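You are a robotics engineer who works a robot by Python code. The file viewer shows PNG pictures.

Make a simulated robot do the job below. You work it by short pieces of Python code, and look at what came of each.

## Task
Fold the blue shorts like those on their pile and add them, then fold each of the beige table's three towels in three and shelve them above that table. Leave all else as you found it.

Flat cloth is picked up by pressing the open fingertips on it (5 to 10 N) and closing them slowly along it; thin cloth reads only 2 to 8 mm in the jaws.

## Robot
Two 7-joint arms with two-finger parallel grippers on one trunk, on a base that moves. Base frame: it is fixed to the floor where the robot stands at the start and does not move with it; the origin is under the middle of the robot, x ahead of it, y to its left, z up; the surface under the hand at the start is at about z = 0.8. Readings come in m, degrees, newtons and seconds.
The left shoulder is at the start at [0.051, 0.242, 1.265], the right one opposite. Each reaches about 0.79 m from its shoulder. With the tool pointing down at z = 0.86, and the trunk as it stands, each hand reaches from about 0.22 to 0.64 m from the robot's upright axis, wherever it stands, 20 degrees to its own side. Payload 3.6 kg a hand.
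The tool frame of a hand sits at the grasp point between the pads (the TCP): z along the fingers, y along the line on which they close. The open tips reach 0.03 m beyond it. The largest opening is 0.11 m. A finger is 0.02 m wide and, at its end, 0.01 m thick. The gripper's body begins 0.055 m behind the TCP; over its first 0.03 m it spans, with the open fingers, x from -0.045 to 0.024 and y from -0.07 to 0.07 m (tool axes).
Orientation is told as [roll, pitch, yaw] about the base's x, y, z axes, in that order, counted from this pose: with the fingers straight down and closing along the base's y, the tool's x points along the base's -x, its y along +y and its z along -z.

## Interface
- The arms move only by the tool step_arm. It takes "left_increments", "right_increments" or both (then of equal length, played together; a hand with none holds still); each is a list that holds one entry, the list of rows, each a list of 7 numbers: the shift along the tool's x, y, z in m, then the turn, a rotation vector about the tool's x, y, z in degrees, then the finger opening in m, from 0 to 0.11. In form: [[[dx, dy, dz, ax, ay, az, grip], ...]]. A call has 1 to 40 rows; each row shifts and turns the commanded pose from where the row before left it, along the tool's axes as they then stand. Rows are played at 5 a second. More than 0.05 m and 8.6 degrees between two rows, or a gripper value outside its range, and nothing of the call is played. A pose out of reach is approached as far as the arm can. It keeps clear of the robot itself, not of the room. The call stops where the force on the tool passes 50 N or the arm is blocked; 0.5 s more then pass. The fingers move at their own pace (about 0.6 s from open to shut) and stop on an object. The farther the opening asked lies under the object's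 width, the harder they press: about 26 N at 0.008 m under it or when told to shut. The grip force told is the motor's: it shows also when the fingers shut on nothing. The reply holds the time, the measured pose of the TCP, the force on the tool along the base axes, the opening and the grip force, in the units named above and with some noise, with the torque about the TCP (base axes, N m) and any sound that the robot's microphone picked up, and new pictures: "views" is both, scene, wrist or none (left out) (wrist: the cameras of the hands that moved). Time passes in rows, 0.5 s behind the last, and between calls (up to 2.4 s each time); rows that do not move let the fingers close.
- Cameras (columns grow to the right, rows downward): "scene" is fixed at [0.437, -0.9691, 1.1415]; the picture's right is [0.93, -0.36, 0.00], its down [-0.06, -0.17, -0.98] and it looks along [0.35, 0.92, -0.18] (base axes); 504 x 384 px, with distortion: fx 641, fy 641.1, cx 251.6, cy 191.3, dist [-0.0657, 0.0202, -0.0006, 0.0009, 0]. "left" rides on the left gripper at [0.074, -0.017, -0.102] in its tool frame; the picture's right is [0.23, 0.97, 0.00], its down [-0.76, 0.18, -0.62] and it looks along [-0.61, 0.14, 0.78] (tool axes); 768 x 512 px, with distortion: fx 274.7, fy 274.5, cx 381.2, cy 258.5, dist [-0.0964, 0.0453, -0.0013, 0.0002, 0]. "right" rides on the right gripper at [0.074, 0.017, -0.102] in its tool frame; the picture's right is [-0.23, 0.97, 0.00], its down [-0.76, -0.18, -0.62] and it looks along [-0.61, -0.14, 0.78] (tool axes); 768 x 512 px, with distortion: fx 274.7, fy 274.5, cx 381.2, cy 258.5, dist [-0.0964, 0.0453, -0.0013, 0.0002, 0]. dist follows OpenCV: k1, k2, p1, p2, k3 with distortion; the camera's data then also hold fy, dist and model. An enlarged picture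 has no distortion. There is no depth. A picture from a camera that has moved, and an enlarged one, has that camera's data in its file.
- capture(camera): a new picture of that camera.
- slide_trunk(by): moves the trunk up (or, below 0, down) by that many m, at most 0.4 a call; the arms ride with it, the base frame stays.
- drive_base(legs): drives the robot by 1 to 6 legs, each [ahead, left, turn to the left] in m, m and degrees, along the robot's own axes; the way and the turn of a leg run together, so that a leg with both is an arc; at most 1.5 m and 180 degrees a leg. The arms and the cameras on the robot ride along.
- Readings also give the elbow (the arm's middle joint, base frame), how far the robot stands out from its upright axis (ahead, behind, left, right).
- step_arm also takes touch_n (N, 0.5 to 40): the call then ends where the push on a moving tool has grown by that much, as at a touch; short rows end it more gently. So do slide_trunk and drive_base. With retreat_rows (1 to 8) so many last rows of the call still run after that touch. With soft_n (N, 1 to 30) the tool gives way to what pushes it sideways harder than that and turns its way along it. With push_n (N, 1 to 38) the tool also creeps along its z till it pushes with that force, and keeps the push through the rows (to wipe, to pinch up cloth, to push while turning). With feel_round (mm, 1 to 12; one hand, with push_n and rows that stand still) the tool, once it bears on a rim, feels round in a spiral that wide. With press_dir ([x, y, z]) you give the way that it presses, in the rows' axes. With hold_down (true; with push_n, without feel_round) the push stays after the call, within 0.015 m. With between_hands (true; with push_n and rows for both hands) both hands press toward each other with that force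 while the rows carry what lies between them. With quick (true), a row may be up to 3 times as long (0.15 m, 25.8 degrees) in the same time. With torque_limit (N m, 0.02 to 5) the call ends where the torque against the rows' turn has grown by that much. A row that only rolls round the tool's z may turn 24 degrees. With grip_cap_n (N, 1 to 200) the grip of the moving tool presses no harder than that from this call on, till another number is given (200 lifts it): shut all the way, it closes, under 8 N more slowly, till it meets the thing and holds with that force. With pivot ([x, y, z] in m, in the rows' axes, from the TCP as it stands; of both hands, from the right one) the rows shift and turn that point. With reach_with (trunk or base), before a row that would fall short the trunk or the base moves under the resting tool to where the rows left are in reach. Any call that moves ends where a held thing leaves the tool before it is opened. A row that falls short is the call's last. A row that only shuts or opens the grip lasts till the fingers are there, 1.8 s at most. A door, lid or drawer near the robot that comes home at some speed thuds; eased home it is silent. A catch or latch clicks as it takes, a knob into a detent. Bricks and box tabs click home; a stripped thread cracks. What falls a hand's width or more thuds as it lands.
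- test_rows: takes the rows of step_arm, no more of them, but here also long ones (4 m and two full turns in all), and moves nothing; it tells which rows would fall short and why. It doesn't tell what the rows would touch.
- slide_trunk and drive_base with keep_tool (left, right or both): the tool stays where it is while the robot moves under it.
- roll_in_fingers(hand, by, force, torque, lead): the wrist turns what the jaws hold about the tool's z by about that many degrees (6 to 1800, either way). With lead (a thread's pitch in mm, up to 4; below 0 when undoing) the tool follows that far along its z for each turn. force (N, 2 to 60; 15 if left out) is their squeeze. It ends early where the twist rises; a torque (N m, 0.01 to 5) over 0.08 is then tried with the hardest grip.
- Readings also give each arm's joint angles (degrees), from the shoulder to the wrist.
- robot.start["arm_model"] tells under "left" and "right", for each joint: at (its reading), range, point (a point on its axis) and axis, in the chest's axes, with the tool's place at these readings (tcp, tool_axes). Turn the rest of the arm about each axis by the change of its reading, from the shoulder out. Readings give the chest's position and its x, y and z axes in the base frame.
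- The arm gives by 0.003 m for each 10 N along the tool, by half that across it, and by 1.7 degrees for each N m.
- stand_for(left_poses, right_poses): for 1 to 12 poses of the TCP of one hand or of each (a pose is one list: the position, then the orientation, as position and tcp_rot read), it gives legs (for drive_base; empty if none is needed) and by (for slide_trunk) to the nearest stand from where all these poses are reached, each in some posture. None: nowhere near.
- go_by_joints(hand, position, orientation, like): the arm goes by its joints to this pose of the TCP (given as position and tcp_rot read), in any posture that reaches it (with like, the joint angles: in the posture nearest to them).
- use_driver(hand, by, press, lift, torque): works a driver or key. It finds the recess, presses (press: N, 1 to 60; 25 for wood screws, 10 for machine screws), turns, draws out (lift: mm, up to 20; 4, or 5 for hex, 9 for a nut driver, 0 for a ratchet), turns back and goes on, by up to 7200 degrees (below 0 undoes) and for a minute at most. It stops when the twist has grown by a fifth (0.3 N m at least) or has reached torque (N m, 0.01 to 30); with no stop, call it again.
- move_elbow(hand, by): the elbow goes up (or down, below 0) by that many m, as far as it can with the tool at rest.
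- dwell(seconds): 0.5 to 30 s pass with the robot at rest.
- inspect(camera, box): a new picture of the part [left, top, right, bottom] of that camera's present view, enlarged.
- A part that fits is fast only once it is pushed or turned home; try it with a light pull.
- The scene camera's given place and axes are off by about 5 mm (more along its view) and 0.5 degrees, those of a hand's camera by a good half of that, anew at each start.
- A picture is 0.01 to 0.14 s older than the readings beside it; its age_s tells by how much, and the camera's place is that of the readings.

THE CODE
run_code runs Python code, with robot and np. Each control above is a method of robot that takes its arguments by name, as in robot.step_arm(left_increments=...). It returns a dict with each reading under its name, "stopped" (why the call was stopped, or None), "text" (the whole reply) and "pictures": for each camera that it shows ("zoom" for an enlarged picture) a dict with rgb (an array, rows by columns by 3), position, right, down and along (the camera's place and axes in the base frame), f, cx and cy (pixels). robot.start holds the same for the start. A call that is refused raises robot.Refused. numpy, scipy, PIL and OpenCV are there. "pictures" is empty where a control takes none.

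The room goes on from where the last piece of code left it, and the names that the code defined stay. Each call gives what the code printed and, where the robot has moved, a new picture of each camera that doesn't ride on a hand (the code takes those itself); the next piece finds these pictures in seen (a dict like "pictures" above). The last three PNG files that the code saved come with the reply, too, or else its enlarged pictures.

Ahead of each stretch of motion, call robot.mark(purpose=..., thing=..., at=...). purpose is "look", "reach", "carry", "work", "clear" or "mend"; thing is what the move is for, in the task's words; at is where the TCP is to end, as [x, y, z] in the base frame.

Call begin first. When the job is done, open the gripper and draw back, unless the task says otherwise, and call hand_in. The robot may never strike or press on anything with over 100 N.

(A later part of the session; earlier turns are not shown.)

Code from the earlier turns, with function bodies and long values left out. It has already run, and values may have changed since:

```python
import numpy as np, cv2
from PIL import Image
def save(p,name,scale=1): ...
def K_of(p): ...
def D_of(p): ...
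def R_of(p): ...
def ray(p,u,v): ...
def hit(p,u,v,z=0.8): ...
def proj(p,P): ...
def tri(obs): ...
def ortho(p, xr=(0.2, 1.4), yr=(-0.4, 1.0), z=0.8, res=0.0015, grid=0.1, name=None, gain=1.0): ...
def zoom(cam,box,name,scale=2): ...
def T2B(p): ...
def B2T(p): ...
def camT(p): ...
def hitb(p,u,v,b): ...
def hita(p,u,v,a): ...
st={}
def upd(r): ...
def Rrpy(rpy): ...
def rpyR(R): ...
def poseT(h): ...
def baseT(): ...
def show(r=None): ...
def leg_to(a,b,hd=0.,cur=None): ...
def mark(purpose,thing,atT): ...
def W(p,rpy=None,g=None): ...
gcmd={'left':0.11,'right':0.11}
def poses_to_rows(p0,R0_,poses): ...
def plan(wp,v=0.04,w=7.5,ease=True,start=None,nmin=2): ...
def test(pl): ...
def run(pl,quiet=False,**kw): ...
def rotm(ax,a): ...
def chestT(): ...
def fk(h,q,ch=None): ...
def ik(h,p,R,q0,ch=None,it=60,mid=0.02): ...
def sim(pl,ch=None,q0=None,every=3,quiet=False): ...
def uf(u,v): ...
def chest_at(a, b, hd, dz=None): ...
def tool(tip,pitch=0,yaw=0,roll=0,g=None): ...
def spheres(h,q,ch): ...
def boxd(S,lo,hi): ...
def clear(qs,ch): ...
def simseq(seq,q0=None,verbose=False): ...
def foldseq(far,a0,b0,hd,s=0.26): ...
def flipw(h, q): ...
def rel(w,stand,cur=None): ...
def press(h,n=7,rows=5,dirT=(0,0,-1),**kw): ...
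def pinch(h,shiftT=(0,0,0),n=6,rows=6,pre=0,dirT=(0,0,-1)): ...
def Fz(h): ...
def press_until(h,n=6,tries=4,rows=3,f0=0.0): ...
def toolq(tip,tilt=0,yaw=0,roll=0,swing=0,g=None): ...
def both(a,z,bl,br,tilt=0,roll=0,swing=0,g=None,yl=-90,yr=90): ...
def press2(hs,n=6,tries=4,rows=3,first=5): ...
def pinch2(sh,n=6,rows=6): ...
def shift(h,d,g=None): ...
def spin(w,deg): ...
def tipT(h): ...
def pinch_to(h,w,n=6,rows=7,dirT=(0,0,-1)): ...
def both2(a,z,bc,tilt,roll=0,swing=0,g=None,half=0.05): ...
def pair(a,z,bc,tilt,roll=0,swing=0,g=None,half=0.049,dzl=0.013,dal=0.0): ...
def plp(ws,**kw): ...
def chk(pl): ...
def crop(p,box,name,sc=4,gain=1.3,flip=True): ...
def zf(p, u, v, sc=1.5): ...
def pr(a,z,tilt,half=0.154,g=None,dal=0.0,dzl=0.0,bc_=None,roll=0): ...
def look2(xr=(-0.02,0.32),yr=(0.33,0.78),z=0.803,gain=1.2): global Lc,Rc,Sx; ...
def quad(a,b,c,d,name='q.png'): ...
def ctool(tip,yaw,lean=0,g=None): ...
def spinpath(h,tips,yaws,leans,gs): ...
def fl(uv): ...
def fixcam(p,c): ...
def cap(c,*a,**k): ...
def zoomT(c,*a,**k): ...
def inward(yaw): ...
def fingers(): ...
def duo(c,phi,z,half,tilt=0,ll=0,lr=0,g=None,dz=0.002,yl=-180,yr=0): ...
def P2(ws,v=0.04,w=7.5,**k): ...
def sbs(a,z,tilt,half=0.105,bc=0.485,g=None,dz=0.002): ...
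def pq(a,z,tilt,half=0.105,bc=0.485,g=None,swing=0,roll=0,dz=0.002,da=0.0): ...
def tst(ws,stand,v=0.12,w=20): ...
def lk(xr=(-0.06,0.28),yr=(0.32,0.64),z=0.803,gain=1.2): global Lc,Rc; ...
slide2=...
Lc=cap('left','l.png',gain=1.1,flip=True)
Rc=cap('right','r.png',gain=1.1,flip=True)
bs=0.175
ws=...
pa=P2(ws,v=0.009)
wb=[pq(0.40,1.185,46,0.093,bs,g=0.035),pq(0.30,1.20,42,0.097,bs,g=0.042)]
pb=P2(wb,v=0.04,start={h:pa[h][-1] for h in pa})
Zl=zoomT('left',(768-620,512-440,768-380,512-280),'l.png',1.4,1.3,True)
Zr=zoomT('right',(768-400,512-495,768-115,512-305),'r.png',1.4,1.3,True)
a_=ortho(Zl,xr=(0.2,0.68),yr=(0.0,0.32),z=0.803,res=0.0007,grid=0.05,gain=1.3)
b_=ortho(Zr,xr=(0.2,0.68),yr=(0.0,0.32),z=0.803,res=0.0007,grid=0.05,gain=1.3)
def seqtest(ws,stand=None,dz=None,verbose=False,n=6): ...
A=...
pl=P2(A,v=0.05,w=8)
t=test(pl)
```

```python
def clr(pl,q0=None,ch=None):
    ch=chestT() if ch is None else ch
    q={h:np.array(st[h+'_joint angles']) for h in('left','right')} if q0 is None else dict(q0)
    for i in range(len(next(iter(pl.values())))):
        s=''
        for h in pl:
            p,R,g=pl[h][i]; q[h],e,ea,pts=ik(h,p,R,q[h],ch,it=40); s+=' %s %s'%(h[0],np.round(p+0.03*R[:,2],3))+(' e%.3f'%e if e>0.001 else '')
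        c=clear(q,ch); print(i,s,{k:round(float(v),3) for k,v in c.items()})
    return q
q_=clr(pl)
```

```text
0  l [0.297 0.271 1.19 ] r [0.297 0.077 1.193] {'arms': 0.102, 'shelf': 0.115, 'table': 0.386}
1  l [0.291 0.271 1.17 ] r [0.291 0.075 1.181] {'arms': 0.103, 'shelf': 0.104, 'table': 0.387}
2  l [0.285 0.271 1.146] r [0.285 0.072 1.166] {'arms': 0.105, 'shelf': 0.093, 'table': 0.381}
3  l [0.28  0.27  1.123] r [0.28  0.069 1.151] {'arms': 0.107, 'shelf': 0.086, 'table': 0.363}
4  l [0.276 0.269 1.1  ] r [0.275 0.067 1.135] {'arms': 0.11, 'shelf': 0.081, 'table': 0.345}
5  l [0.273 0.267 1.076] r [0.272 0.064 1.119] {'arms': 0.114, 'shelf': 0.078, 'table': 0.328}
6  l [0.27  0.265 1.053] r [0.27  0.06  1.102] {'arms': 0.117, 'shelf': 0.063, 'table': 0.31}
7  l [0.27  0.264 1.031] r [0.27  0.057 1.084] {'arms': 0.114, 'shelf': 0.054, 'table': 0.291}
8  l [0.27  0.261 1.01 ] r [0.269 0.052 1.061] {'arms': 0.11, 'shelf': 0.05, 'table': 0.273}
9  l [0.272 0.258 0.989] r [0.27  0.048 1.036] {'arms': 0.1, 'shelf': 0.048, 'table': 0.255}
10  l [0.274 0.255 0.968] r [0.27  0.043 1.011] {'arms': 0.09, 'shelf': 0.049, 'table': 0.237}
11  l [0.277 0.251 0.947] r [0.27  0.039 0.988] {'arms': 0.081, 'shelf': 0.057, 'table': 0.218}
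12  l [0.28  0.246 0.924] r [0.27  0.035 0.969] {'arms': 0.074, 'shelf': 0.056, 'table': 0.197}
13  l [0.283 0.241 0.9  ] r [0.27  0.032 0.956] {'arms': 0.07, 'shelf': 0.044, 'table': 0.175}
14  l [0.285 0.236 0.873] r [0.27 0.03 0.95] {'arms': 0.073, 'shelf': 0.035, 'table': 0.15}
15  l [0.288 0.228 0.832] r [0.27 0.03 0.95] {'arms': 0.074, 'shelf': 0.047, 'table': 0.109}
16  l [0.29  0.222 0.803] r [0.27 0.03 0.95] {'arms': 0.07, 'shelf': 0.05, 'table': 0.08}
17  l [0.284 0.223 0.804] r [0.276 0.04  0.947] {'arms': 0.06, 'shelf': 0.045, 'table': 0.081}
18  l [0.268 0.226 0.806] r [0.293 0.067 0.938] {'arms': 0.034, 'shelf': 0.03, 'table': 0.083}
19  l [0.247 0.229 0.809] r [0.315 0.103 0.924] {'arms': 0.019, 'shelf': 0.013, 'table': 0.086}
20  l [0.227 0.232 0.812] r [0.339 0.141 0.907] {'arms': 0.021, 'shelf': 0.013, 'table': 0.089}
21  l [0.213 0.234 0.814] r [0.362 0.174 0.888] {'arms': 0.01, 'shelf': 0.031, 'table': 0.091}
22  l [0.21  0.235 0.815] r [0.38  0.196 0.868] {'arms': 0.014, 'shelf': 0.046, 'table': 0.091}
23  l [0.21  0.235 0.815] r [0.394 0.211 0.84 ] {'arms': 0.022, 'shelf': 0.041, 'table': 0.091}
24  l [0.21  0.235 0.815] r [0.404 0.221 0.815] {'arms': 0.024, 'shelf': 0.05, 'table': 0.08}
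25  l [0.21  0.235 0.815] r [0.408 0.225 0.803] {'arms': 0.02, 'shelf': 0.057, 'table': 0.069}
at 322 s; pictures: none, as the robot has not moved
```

```python
A=[{'left':toolq([0.26,0.265,1.05],20,-60,g=0.042),'right':toolq([0.255,0.06,1.08],32,120,g=0.042)},
   {'left':ctool([0.283,0.232,0.85],-18,4,0.042),'right':ctool([0.245,0.025,0.915],162,-25,0.042)}]
pl=P2(A,v=0.04,w=7.5); t=test(pl); chk(pl)
if 'every row' in t:
    mark('reach','green towel: near corner of its short edge',[0.288,0.225,0.835])
    r=run(pl)
lk(xr=(0.22,0.47),yr=(0.03,0.31),z=0.803,gain=1.3)
Lc=cap('left','l.png',gain=1.4,flip=True)
```

```text
13 rows: every row is in reach
{'err': 0.0, 'ang': 0.0, 'arms': 0.074, 'shelf': 0.046, 'table': 0.127, 'elbow': 81.057, 'lim': 14.063}
left [0.2815 0.2311 0.881 ] [ -0.3  -3.8 -18.3] gap 0.0412 F [0.1 0.1 0. ] gf 0.1 elb [0.15 0.49 1.15] q [  84   13 -100   81  101  -87   79]
right [0.2339 0.0286 0.9425] [  0.3  25.  162. ] gap 0.0427 F [0.1 0.4 0.6] gf 0.1 elb [ 0.05 -0.21  1.06] q [  55   39  -64  123   83 -130  -48]
base [-0.212  0.208 -0.2  ] out [0.54, 0.32, 0.35, 0.49] chest [-0.17   0.208  1.225] pitch 6.6 trunk [-0.338, 0.425] t 326.0
  > left joints allow a turn about the tool's z of: [250.0, -110.0]
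  > right joints allow a turn about the tool's z of: [270.0, -120.0]
at 326 s; pictures: scene, o.png, h.png, l.png
```

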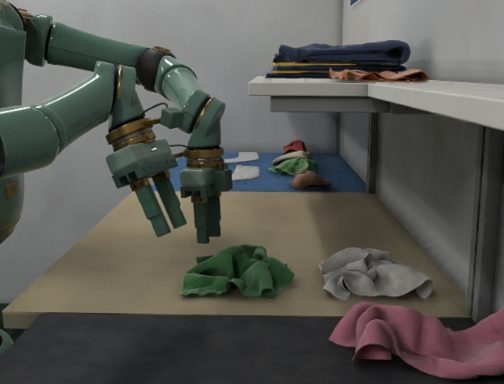

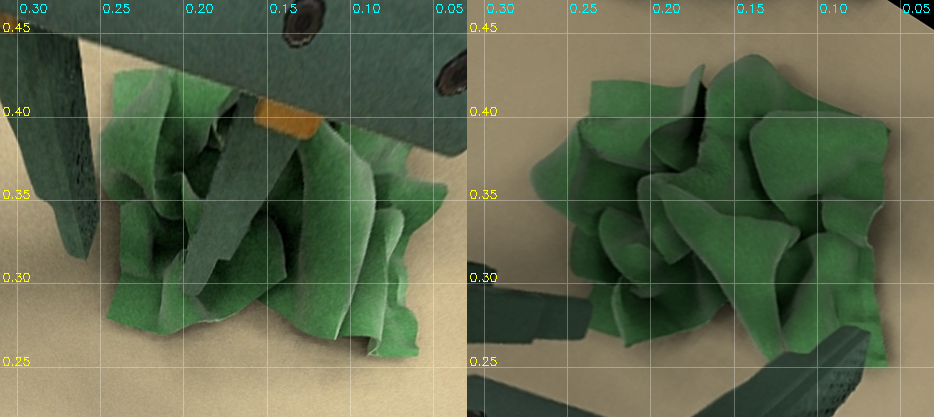

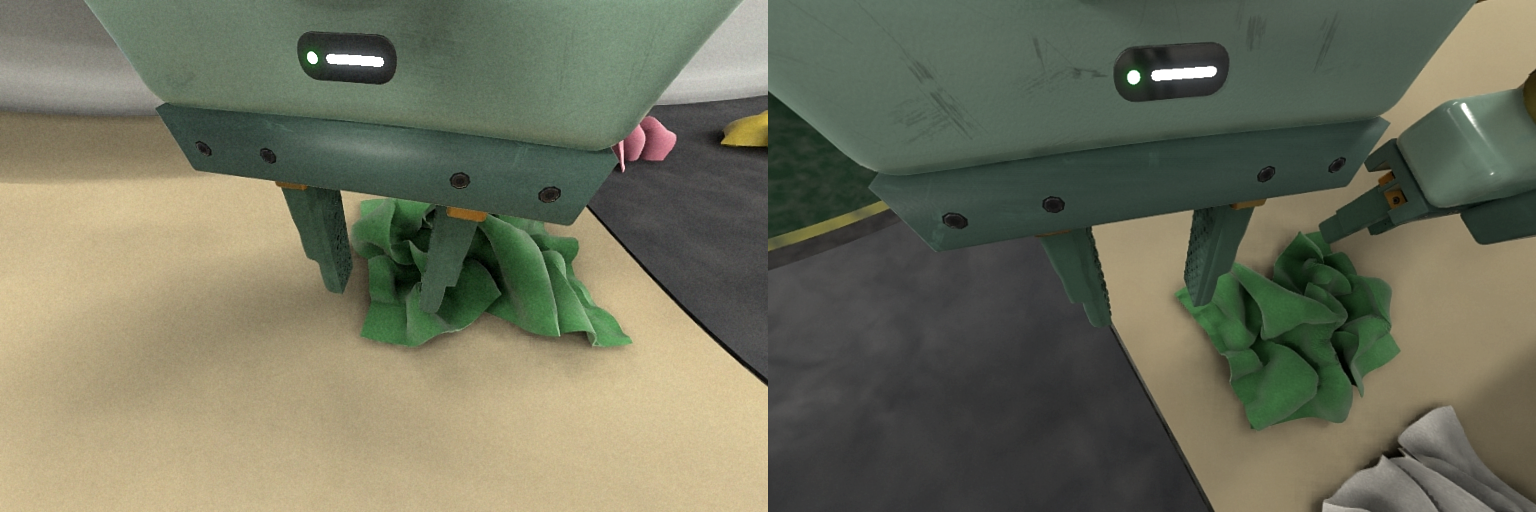

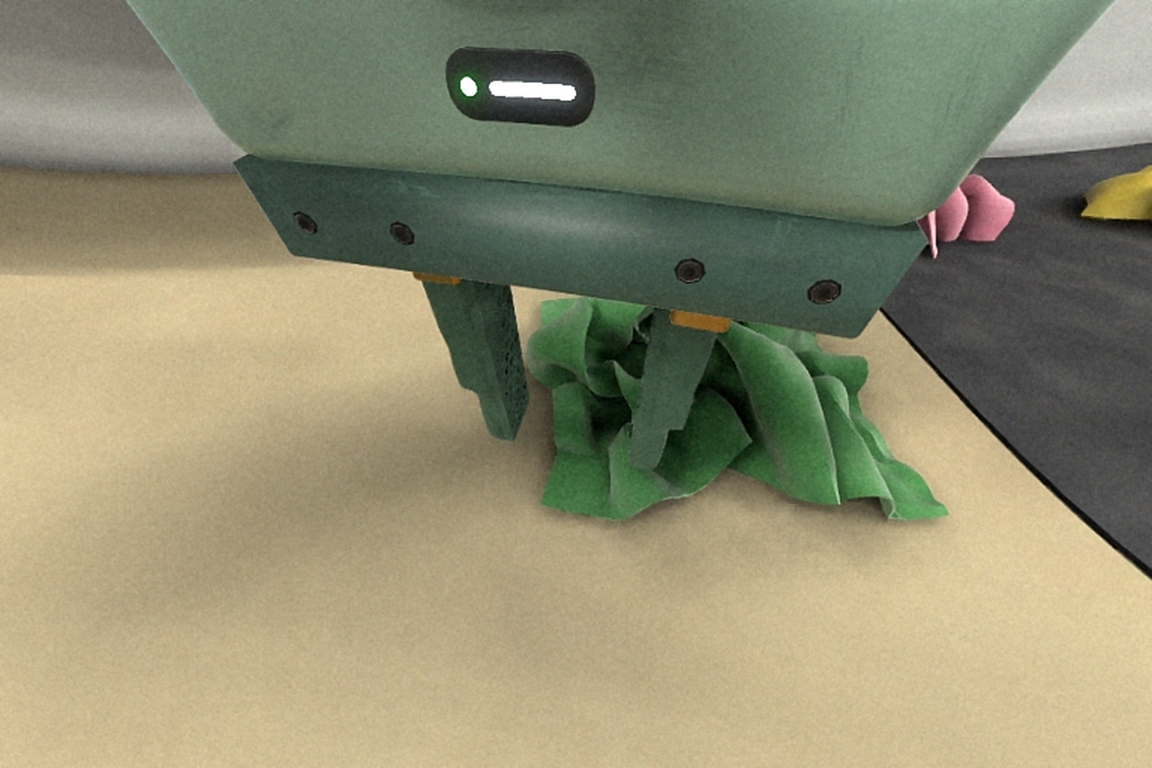

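```python
pl=plan({'left':[ctool([0.287,0.228,0.825],-16,2,0.042),ctool([0.288,0.2265,0.807],-16,1,0.042)]},v=0.016)
mark('reach','green towel: near corner of its short edge',[0.286,0.219,0.832])
r=run(pl,quiet=True)
r=press2(['left'],n=6,first=4); show(r)
f1=fingers()
r=pinch2({'left':[-0.002,-0.008,0]},n=6,rows=6); show(r)
f2=fingers(); Image.fromarray(np.hstack([f1[0],f2[0]])).save('q.png')
```

```text
left [0.2877 0.2262 0.8343] [ -0.3  -1.1 -16. ] gap 0.0412 F [-1.   0.6  6.2] gf 0.0 elb [0.14 0.46 1.12] q [  78    8 -100   69  100  -85   74]
right [0.2335 0.0286 0.9427] [  0.2  25.  161.9] gap 0.0427 F [0.  0.2 0.5] gf 0.0 elb [ 0.05 -0.21  1.06] q [  55   39  -64  123   83 -130  -48]
base [-0.212  0.208 -0.2  ] out [0.55, 0.32, 0.33, 0.49] chest [-0.171  0.208  1.225] pitch 6.6 trunk [-0.338, 0.425] t 328.7
  > left joints allow a turn about the tool's z of: [240.0, -100.0]
left [0.285  0.2184 0.8344] [ -0.3  -1.1 -16. ] gap 0.0022 F [-1.4  0.3  5.8] gf 5.3 elb [0.14 0.46 1.12] q [  78    7 -100   69  100  -85   75]
right [0.2334 0.0287 0.9429] [  0.2  25.  162. ] gap 0.0427 F [-0.   0.5  0.5] gf 0.0 elb [ 0.05 -0.21  1.06] q [  55   39  -64  123   83 -130  -48]
base [-0.212  0.208 -0.2  ] out [0.55, 0.32, 0.32, 0.49] chest [-0.171  0.208  1.225] pitch 6.6 trunk [-0.338, 0.425] t 330.4
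  > left joints allow a turn about the tool's z of: [240.0, -100.0]
at 330 s; pictures: scene, q.png
```

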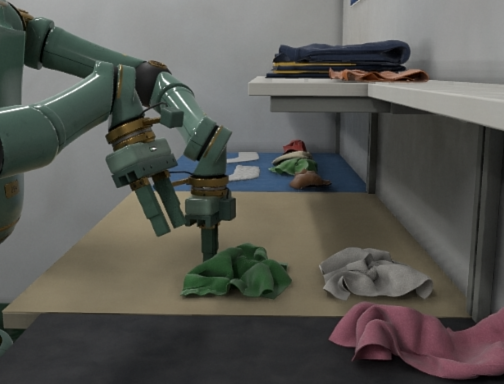

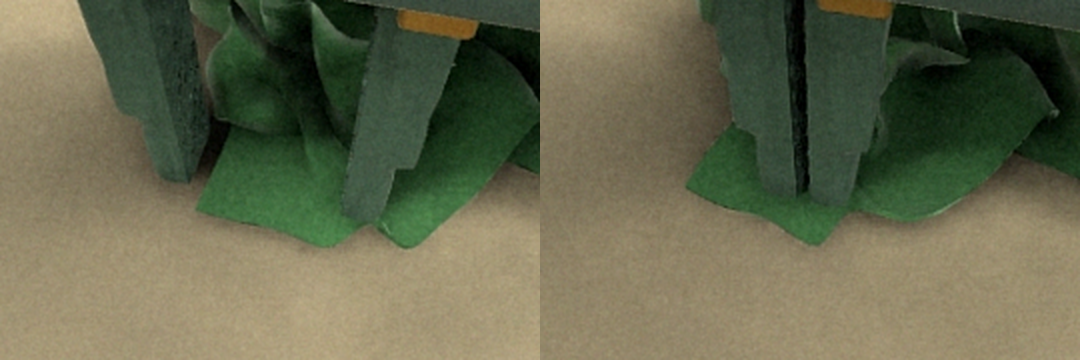

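```python
Z=zoomT('left',(330,170,450,280),'l.png',1.3,1.6,True)
Lc=cap('left',None); Rc=cap('right',None)
pt=proj(Rc,np.array([0.285,0.218,0.81])); print(pt)
u,v=np.array(pt).ravel()[:2]
Z2=zoomT('right',(u-60,v-45,u+60,v+45),'r.png',1.3,1.6,True)
r=upd(robot.dwell(seconds=0.5)); show(r)
```

```text
[[217.67467742 264.74663632]]
left [0.2851 0.2183 0.8344] [ -0.2  -1.  -16. ] gap 0.0022 F [-1.5  0.5  6. ] gf 5.2 elb [0.14 0.46 1.12] q [  78    7 -100   69  100  -85   75]
right [0.2334 0.0286 0.9428] [  0.2  25.  161.9] gap 0.0427 F [-0.1  0.5  0.6] gf 0.1 elb [ 0.05 -0.21  1.06] q [  55   39  -64  123   83 -130  -48]
base [-0.212  0.208 -0.2  ] out [0.55, 0.32, 0.32, 0.49] chest [-0.171  0.208  1.225] pitch 6.6 trunk [-0.338, 0.425] t 330.9
at 331 s; pictures: scene, l.png, r.png
```

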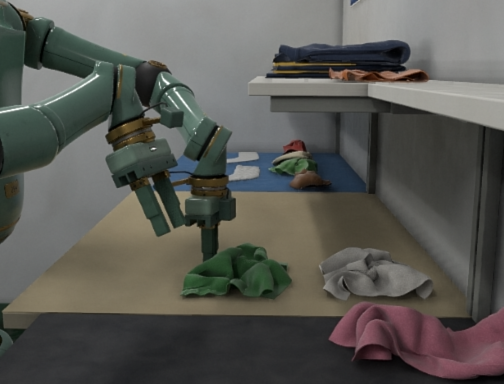

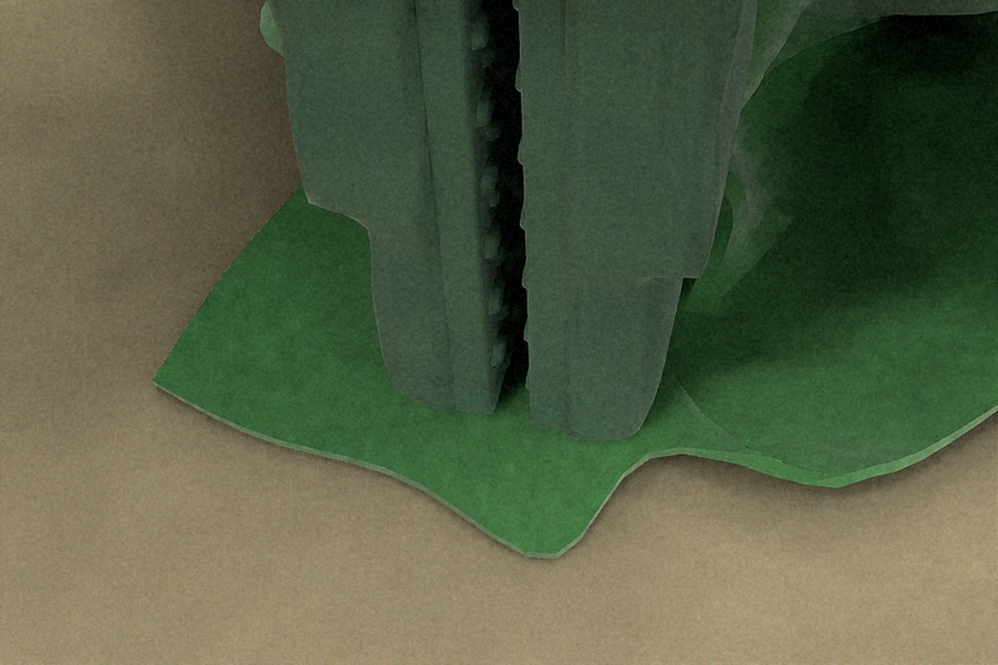

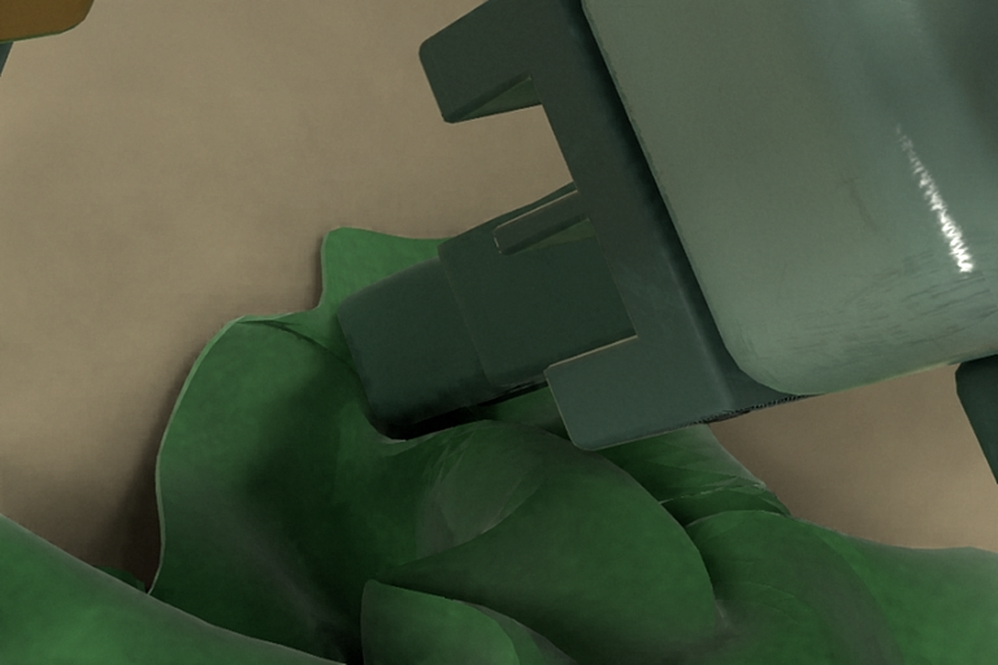

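```python
mark('work','green towel: draw its near corner out flat',[0.215,0.253,0.833])
r=slide2({'left':[-0.07,0.035,0]},n=4,rows=7); show(r)
lk(xr=(0.16,0.47),yr=(0.03,0.34),z=0.803,gain=1.3)
Z=zoomT('left',(300,150,480,290),'l.png',1.3,1.5,True)
```

```text
left [0.2166 0.252  0.8338] [ -0.1  -1.6 -15.9] gap 0.0022 F [ 4.  -1.7  5.3] gf 4.7 elb [0.14 0.52 1.12] q [  79   18 -104   93   94  -84   89]
right [0.2339 0.0284 0.9425] [  0.2  25.  161.9] gap 0.0427 F [0.2 0.3 0.6] gf 0.0 elb [ 0.05 -0.21  1.06] q [  55   39  -64  123   83 -130  -48]
base [-0.212  0.208 -0.2  ] out [0.48, 0.32, 0.38, 0.49] chest [-0.17   0.208  1.225] pitch 6.6 trunk [-0.338, 0.425] t 332.8
  > left joints allow a turn about the tool's z of: [260.0, -80.0]
at 333 s; pictures: scene, o.png, h.png, l.png
```

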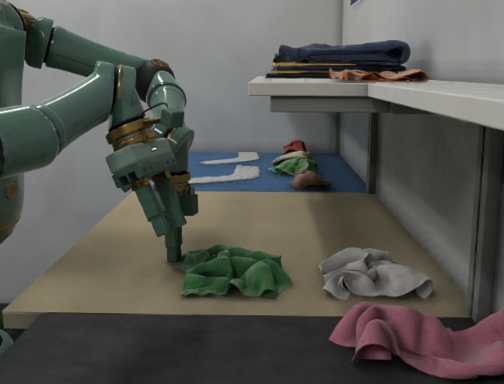

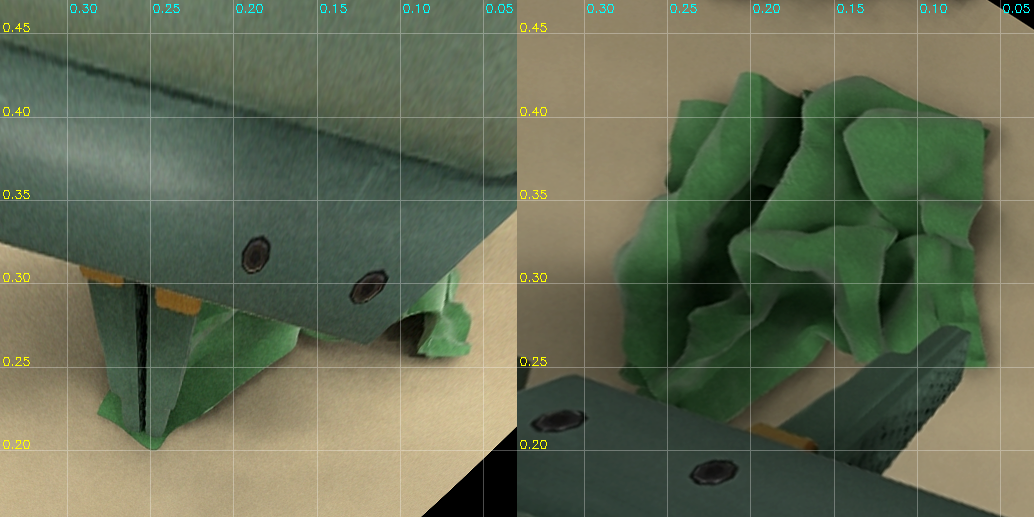

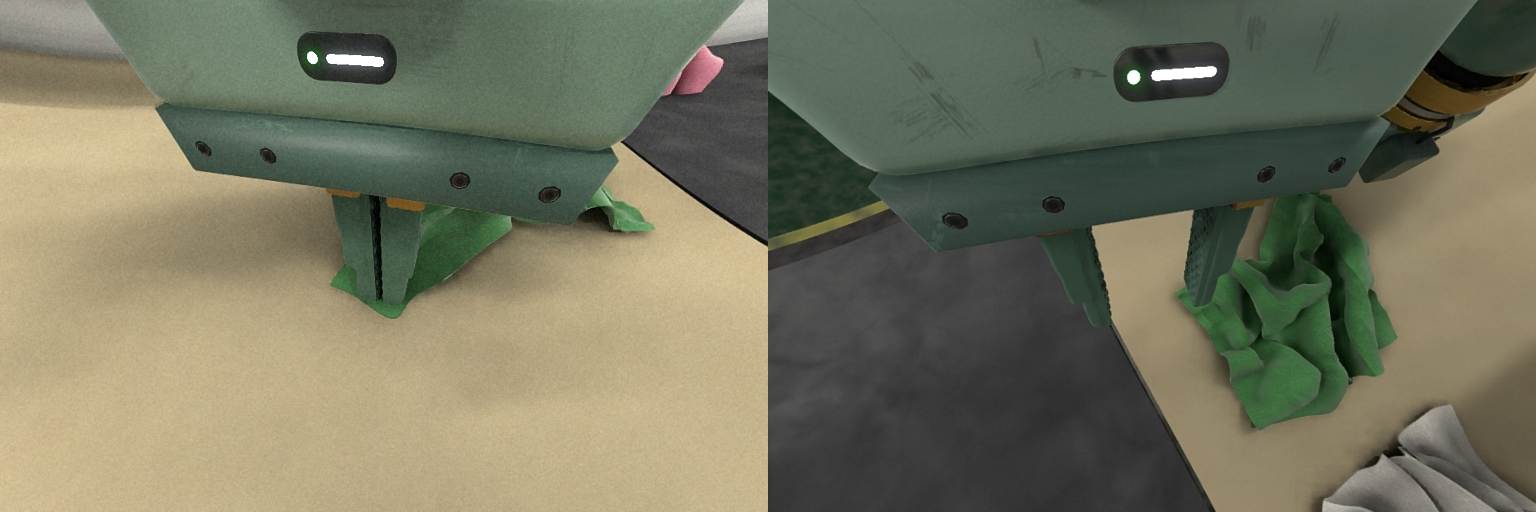

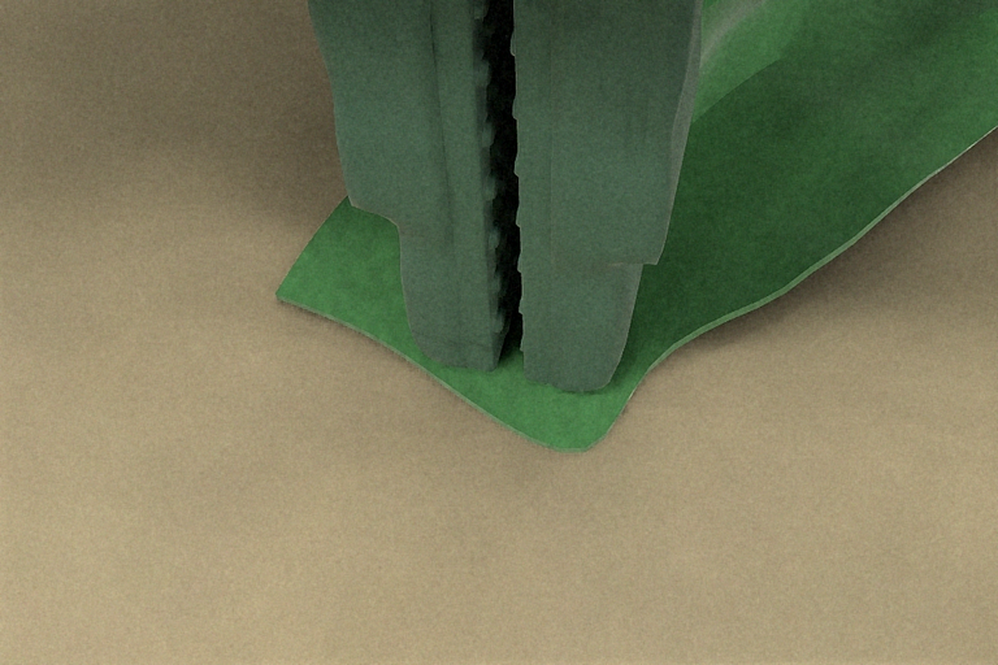

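```python
A=[{'left':ctool([0.218,0.254,0.812],-18,4,0.02),'right':ctool([0.255,0.04,0.908],164,-26,0.042)},
   {'left':ctool([0.220,0.259,0.826],-24,14,0.042),'right':ctool([0.315,0.11,0.89],172,-30,0.042)},
   {'left':ctool([0.220,0.262,0.830],-26,20,0.042),'right':ctool([0.375,0.19,0.875],178,-26,0.042)},
   {'left':ctool([0.220,0.262,0.830],-26,20,0.042),'right':ctool([0.398,0.222,0.848],178,-18,0.042)}]
pl=P2(A,v=0.03,w=7.5); t=test(pl); q_=clr(pl)
```

```text
11 rows: every row is in reach
0  l [0.218 0.253 0.81 ] r [0.252 0.035 0.91 ] {'arms': 0.095, 'shelf': 0.074, 'table': 0.087}
1  l [0.218 0.255 0.816] r [0.265 0.053 0.904] {'arms': 0.081, 'shelf': 0.066, 'table': 0.092}
2  l [0.219 0.257 0.821] r [0.283 0.074 0.898] {'arms': 0.071, 'shelf': 0.055, 'table': 0.097}
3  l [0.22  0.258 0.824] r [0.302 0.095 0.893] {'arms': 0.067, 'shelf': 0.045, 'table': 0.099}
4  l [0.22  0.259 0.826] r [0.32  0.117 0.889] {'arms': 0.064, 'shelf': 0.038, 'table': 0.1}
5  l [0.22  0.261 0.828] r [0.337 0.139 0.885] {'arms': 0.064, 'shelf': 0.034, 'table': 0.101}
6  l [0.22  0.262 0.829] r [0.354 0.162 0.882] {'arms': 0.066, 'shelf': 0.037, 'table': 0.101}
7  l [0.22  0.262 0.83 ] r [0.37  0.183 0.877] {'arms': 0.071, 'shelf': 0.041, 'table': 0.101}
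8  l [0.22  0.262 0.83 ] r [0.384 0.203 0.867] {'arms': 0.082, 'shelf': 0.02, 'table': 0.101}
9  l [0.22  0.262 0.83 ] r [0.394 0.216 0.855] {'arms': 0.087, 'shelf': 0.009, 'table': 0.101}
10  l [0.22  0.262 0.83 ] r [0.398 0.222 0.848] {'arms': 0.087, 'shelf': 0.008, 'table': 0.101}
at 333 s; pictures: scene
```

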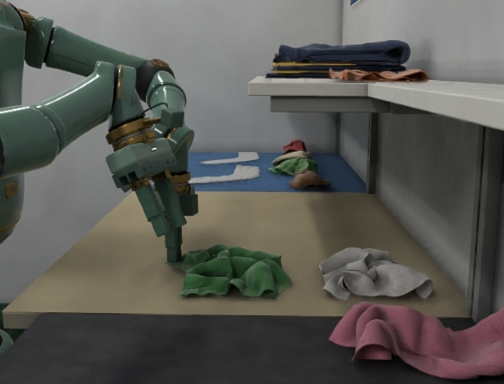

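```python
A=[{'left':ctool([0.218,0.254,0.812],-18,3,0.02),'right':ctool([0.255,0.04,0.908],164,-26,0.042)},
   {'left':ctool([0.220,0.259,0.826],-24,9,0.042),'right':ctool([0.315,0.11,0.892],172,-30,0.042)},
   {'left':ctool([0.220,0.262,0.830],-26,13,0.042),'right':ctool([0.372,0.19,0.878],177,-29,0.042)},
   {'left':ctool([0.220,0.262,0.830],-26,13,0.042),'right':ctool([0.394,0.224,0.852],178,-25,0.042)}]
pl=P2(A,v=0.03,w=7.5); t=test(pl); w_=chk(pl)
if 'every row' in t and w_['shelf']>0.025 and w_['arms']>0.025:
    mark('mend','green towel: a better pinch on its two corners',[0.215,0.262,0.86])
    r=run(pl)
lk(xr=(0.16,0.47),yr=(0.10,0.34),z=0.803,gain=1.4)
Z=zoomT('left',(290,130,490,290),'l.png',1.2,1.5,True)
Z2=zoomT('right',(280,130,480,290),'r.png',1.2,1.7,True)
Image.fromarray(np.hstack([np.array(Image.open('l.png')),np.array(Image.open('r.png'))])).save('q.png')
im=Image.open('o.png'); im.save('o.png'); im=Image.open('h.png'); im.save('h.png')
```

```text
11 rows: every row is in reach
{'err': 0.0, 'ang': 0.0, 'arms': 0.037, 'shelf': 0.029, 'table': 0.087, 'elbow': 59.576, 'lim': 21.924}
left [0.2125 0.2655 0.8571] [  0.4 -12.6 -26.1] gap 0.0421 F [-0.   0.1 -0.2] gf 0.1 elb [0.13 0.56 1.13] q [  80   25 -104  106   80  -82   87]
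right [0.3807 0.2242 0.88  ] [  0.3  25.  178.2] gap 0.0427 F [0.5 0.2 0.7] gf 0.0 elb [0.12 0.   1.07] q [ 66  -2 -71  60  59 -92 -92]
base [-0.212  0.208 -0.2  ] out [0.64, 0.32, 0.41, 0.3] chest [-0.17   0.208  1.225] pitch 6.6 trunk [-0.338, 0.425] t 335.5
  > left joints allow a turn about the tool's z of: [260.0, -90.0]
  > right joints allow a turn about the tool's z of: [210.0, -80.0]
at 336 s; pictures: scene, q.png, o.png, h.png
```

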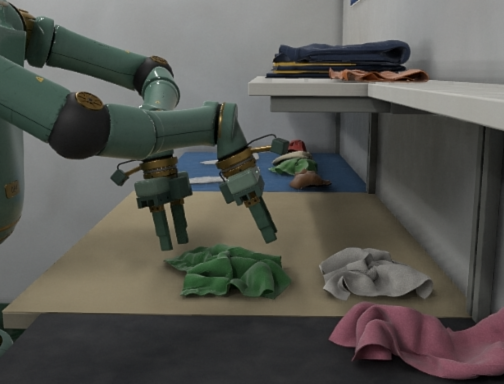

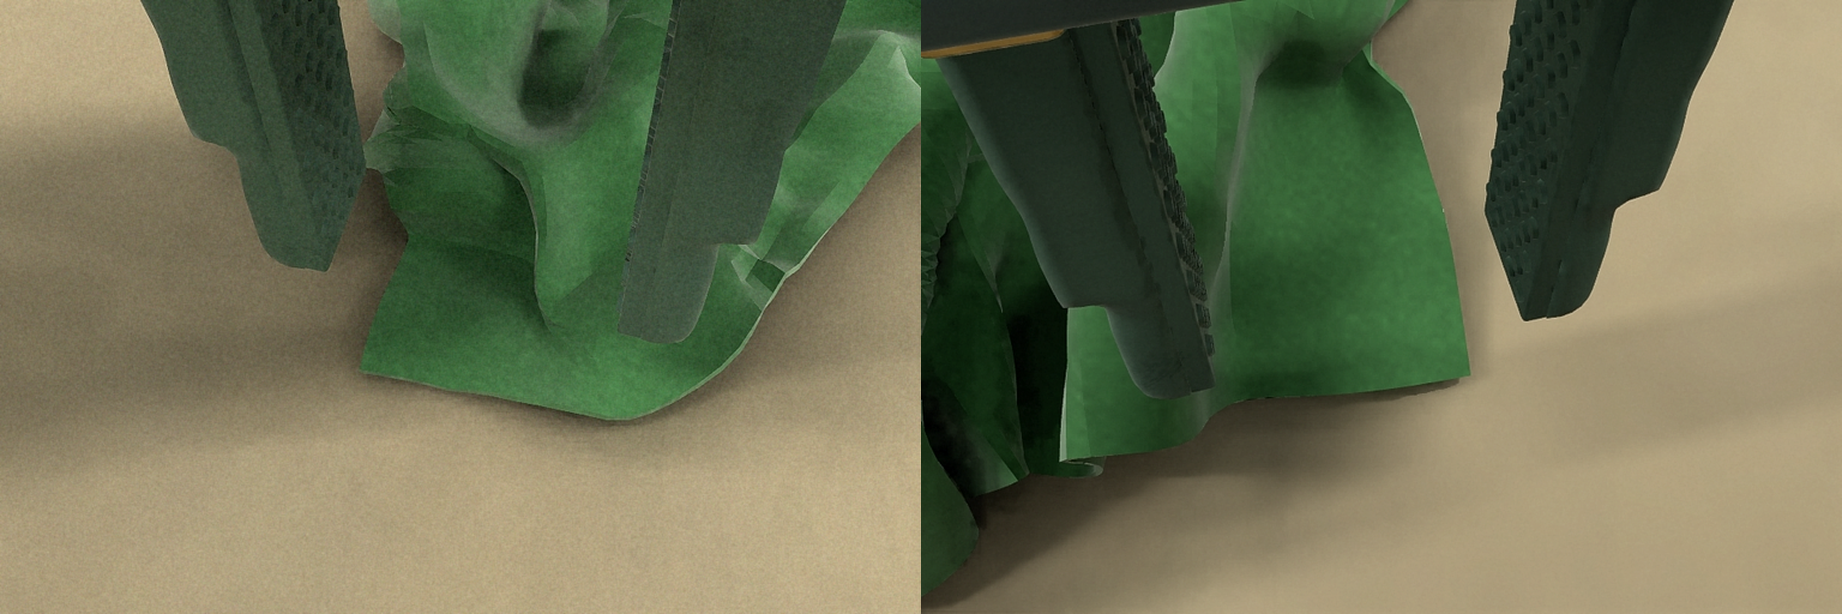

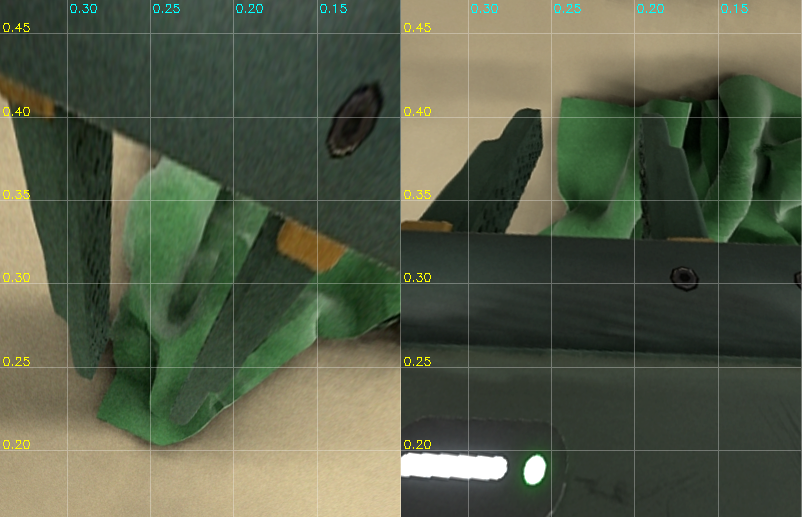

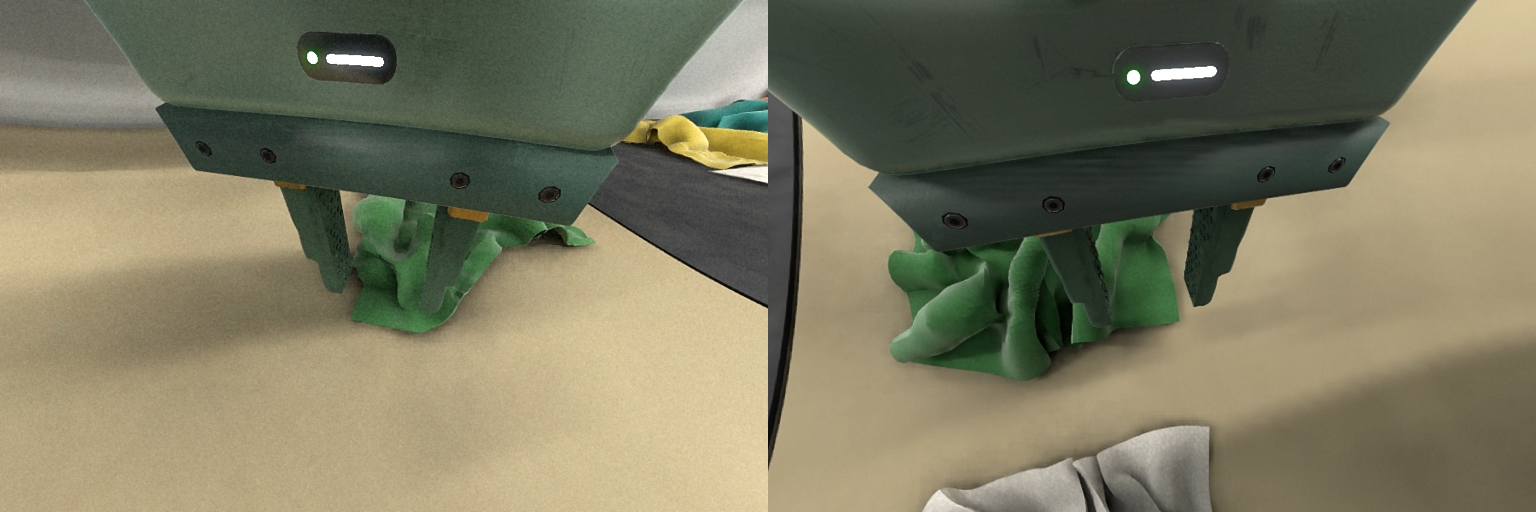

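```python
A=[{'left':ctool([0.225,0.264,0.818],-23,11,0.04),'right':ctool([0.399,0.231,0.824],179,-21,0.04)},
   {'left':ctool([0.2265,0.2635,0.808],-22,9,0.04),'right':ctool([0.4005,0.229,0.807],180,-17,0.04)}]
pl=P2(A,v=0.016,w=7.5); t=test(pl); w_=chk(pl)
if 'every row' in t and w_['shelf']>0.02 and w_['arms']>0.015:
    mark('reach','green towel: the two corners of its short edge',[0.392,0.229,0.832])
    r=run(pl,quiet=True)
    r=press2(['left','right'],n=6,first=4); show(r)
    Z=zoomT('left',(300,150,480,290),'l.png',1.0,1.5,True)
    Z2=zoomT('right',(290,150,470,290),'r.png',1.0,1.7,True)
    Image.fromarray(np.hstack([np.array(Image.open('l.png')),np.array(Image.open('r.png'))])).save('q.png')
```

```text
5 rows: every row is in reach
{'err': 0.0, 'ang': 0.0, 'arms': 0.036, 'shelf': 0.03, 'table': 0.077, 'elbow': 34.155, 'lim': 12.014}
left [0.2223 0.2652 0.8346] [ -0.5  -9.2 -22. ] gap 0.0389 F [0.3 1.4 5.4] gf 0.1 elb [0.13 0.54 1.12] q [  77   23 -104   99   83  -80   86]
right [0.3929 0.2303 0.8313] [  0.   17.2 179.7] gap 0.0398 F [-1.2 -0.8  4.5] gf 0.3 elb [0.11 0.06 1.09] q [  67  -12  -69   32   62  -78 -112]
base [-0.212  0.208 -0.2  ] out [0.67, 0.32, 0.4, 0.3] chest [-0.171  0.208  1.225] pitch 6.6 trunk [-0.338, 0.425] t 338.3
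  > left joints allow a turn about the tool's z of: [260.0, -90.0]
  > right joints allow a turn about the tool's z of: [300.0, -60.0]
at 338 s; pictures: scene, l.png, r.png, q.png
```

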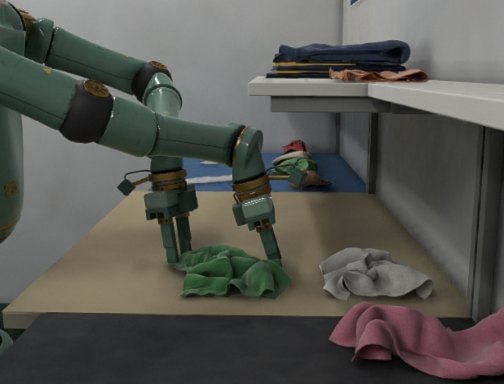

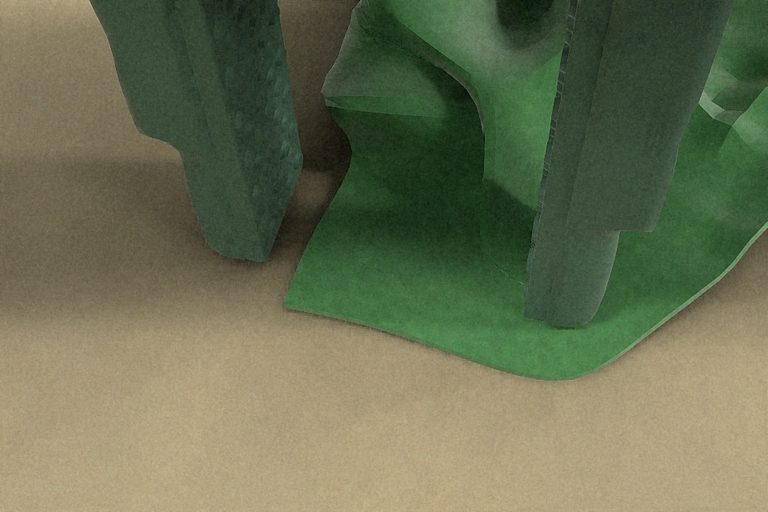

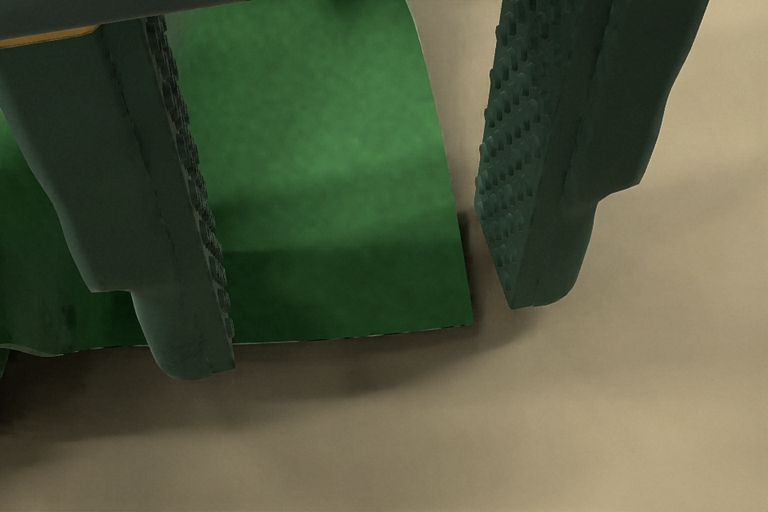

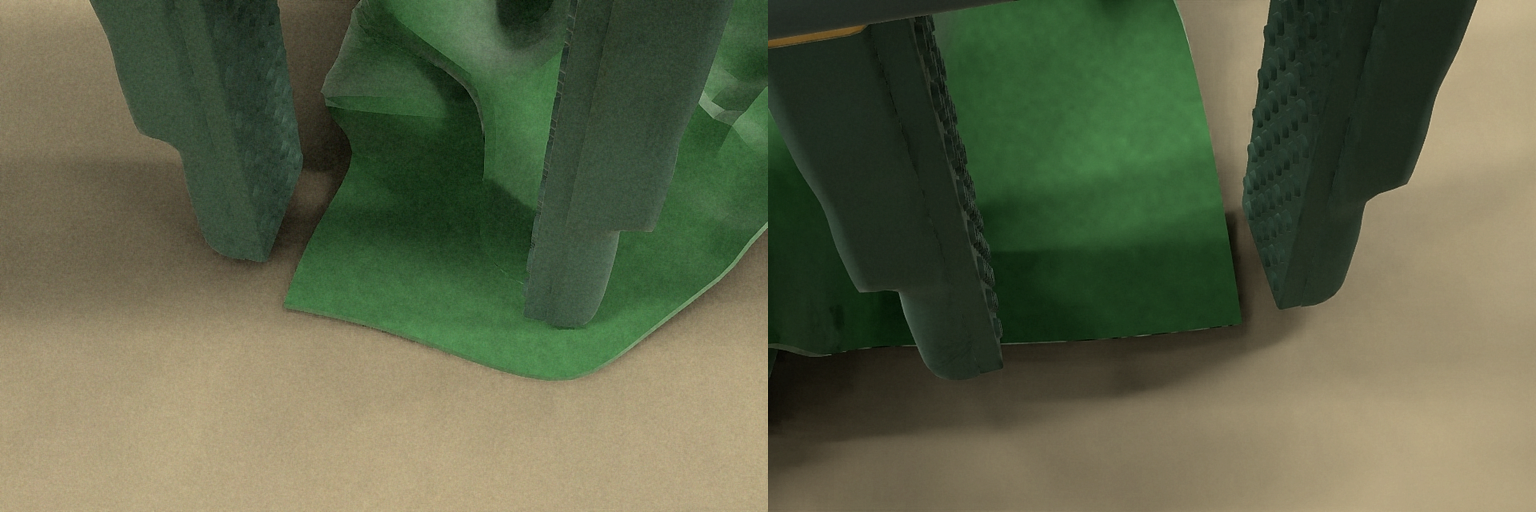

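```python
def pinch3(sh,rot={},n=6,rows=6):
    kw={}
    for h,sT in sh.items():
        p,R=poseT(h); d=R.T@np.array(sT,float)/rows; g0=gcmd[h]
        rv=R.T@np.array(rot.get(h,[0,0,0]),float)
        rr=[[float(d[0]),float(d[1]),float(d[2])]+([float(x) for x in rv] if i==0 else [0,0,0])+[float(g0*(1-(i+1)/rows))] for i in range(rows)]+[[0,0,0,0,0,0,0.0]]
        kw[h+'_increments']=[rr]
    r=upd(robot.step_arm(**kw,push_n=n))
    for h in sh: gcmd[h]=0.0
    return r
def zz(name='q.png',gl=1.5,gr=1.7):
    zoomT('left',(300,150,480,290),'/tmp/l_.png',1.0,gl,True); zoomT('right',(290,150,470,290),'/tmp/r_.png',1.0,gr,True)
    Image.fromarray(np.hstack([np.array(Image.open('/tmp/l_.png')),np.array(Image.open('/tmp/r_.png'))])).save(name)
r=pinch3({'left':[-0.003,-0.008,0],'right':[0,-0.008,0]},rot={'left':[-0.93,0.37,0]},n=6.5); show(r)
zz()
```

```text
left [0.22   0.2588 0.8346] [ -1.2  -9.  -21.6] gap 0.0032 F [1.6 2.6 5.6] gf 25.9 elb [0.13 0.54 1.12] q [  77   22 -104   99   83  -80   86]
right [0.3934 0.2237 0.831 ] [ -0.3  17.3 180. ] gap 0.0025 F [-1.5  2.3  7.8] gf 24.2 elb [0.12 0.05 1.08] q [  67  -10  -69   34   62  -79 -111]
base [-0.212  0.208 -0.2  ] out [0.67, 0.32, 0.4, 0.3] chest [-0.171  0.209  1.225] pitch 6.6 trunk [-0.338, 0.425] t 340.3
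  > left joints allow a turn about the tool's z of: [260.0, -90.0]
  > right joints allow a turn about the tool's z of: [300.0, -60.0]
at 340 s; pictures: scene, l_.png, r_.png, q.png
```

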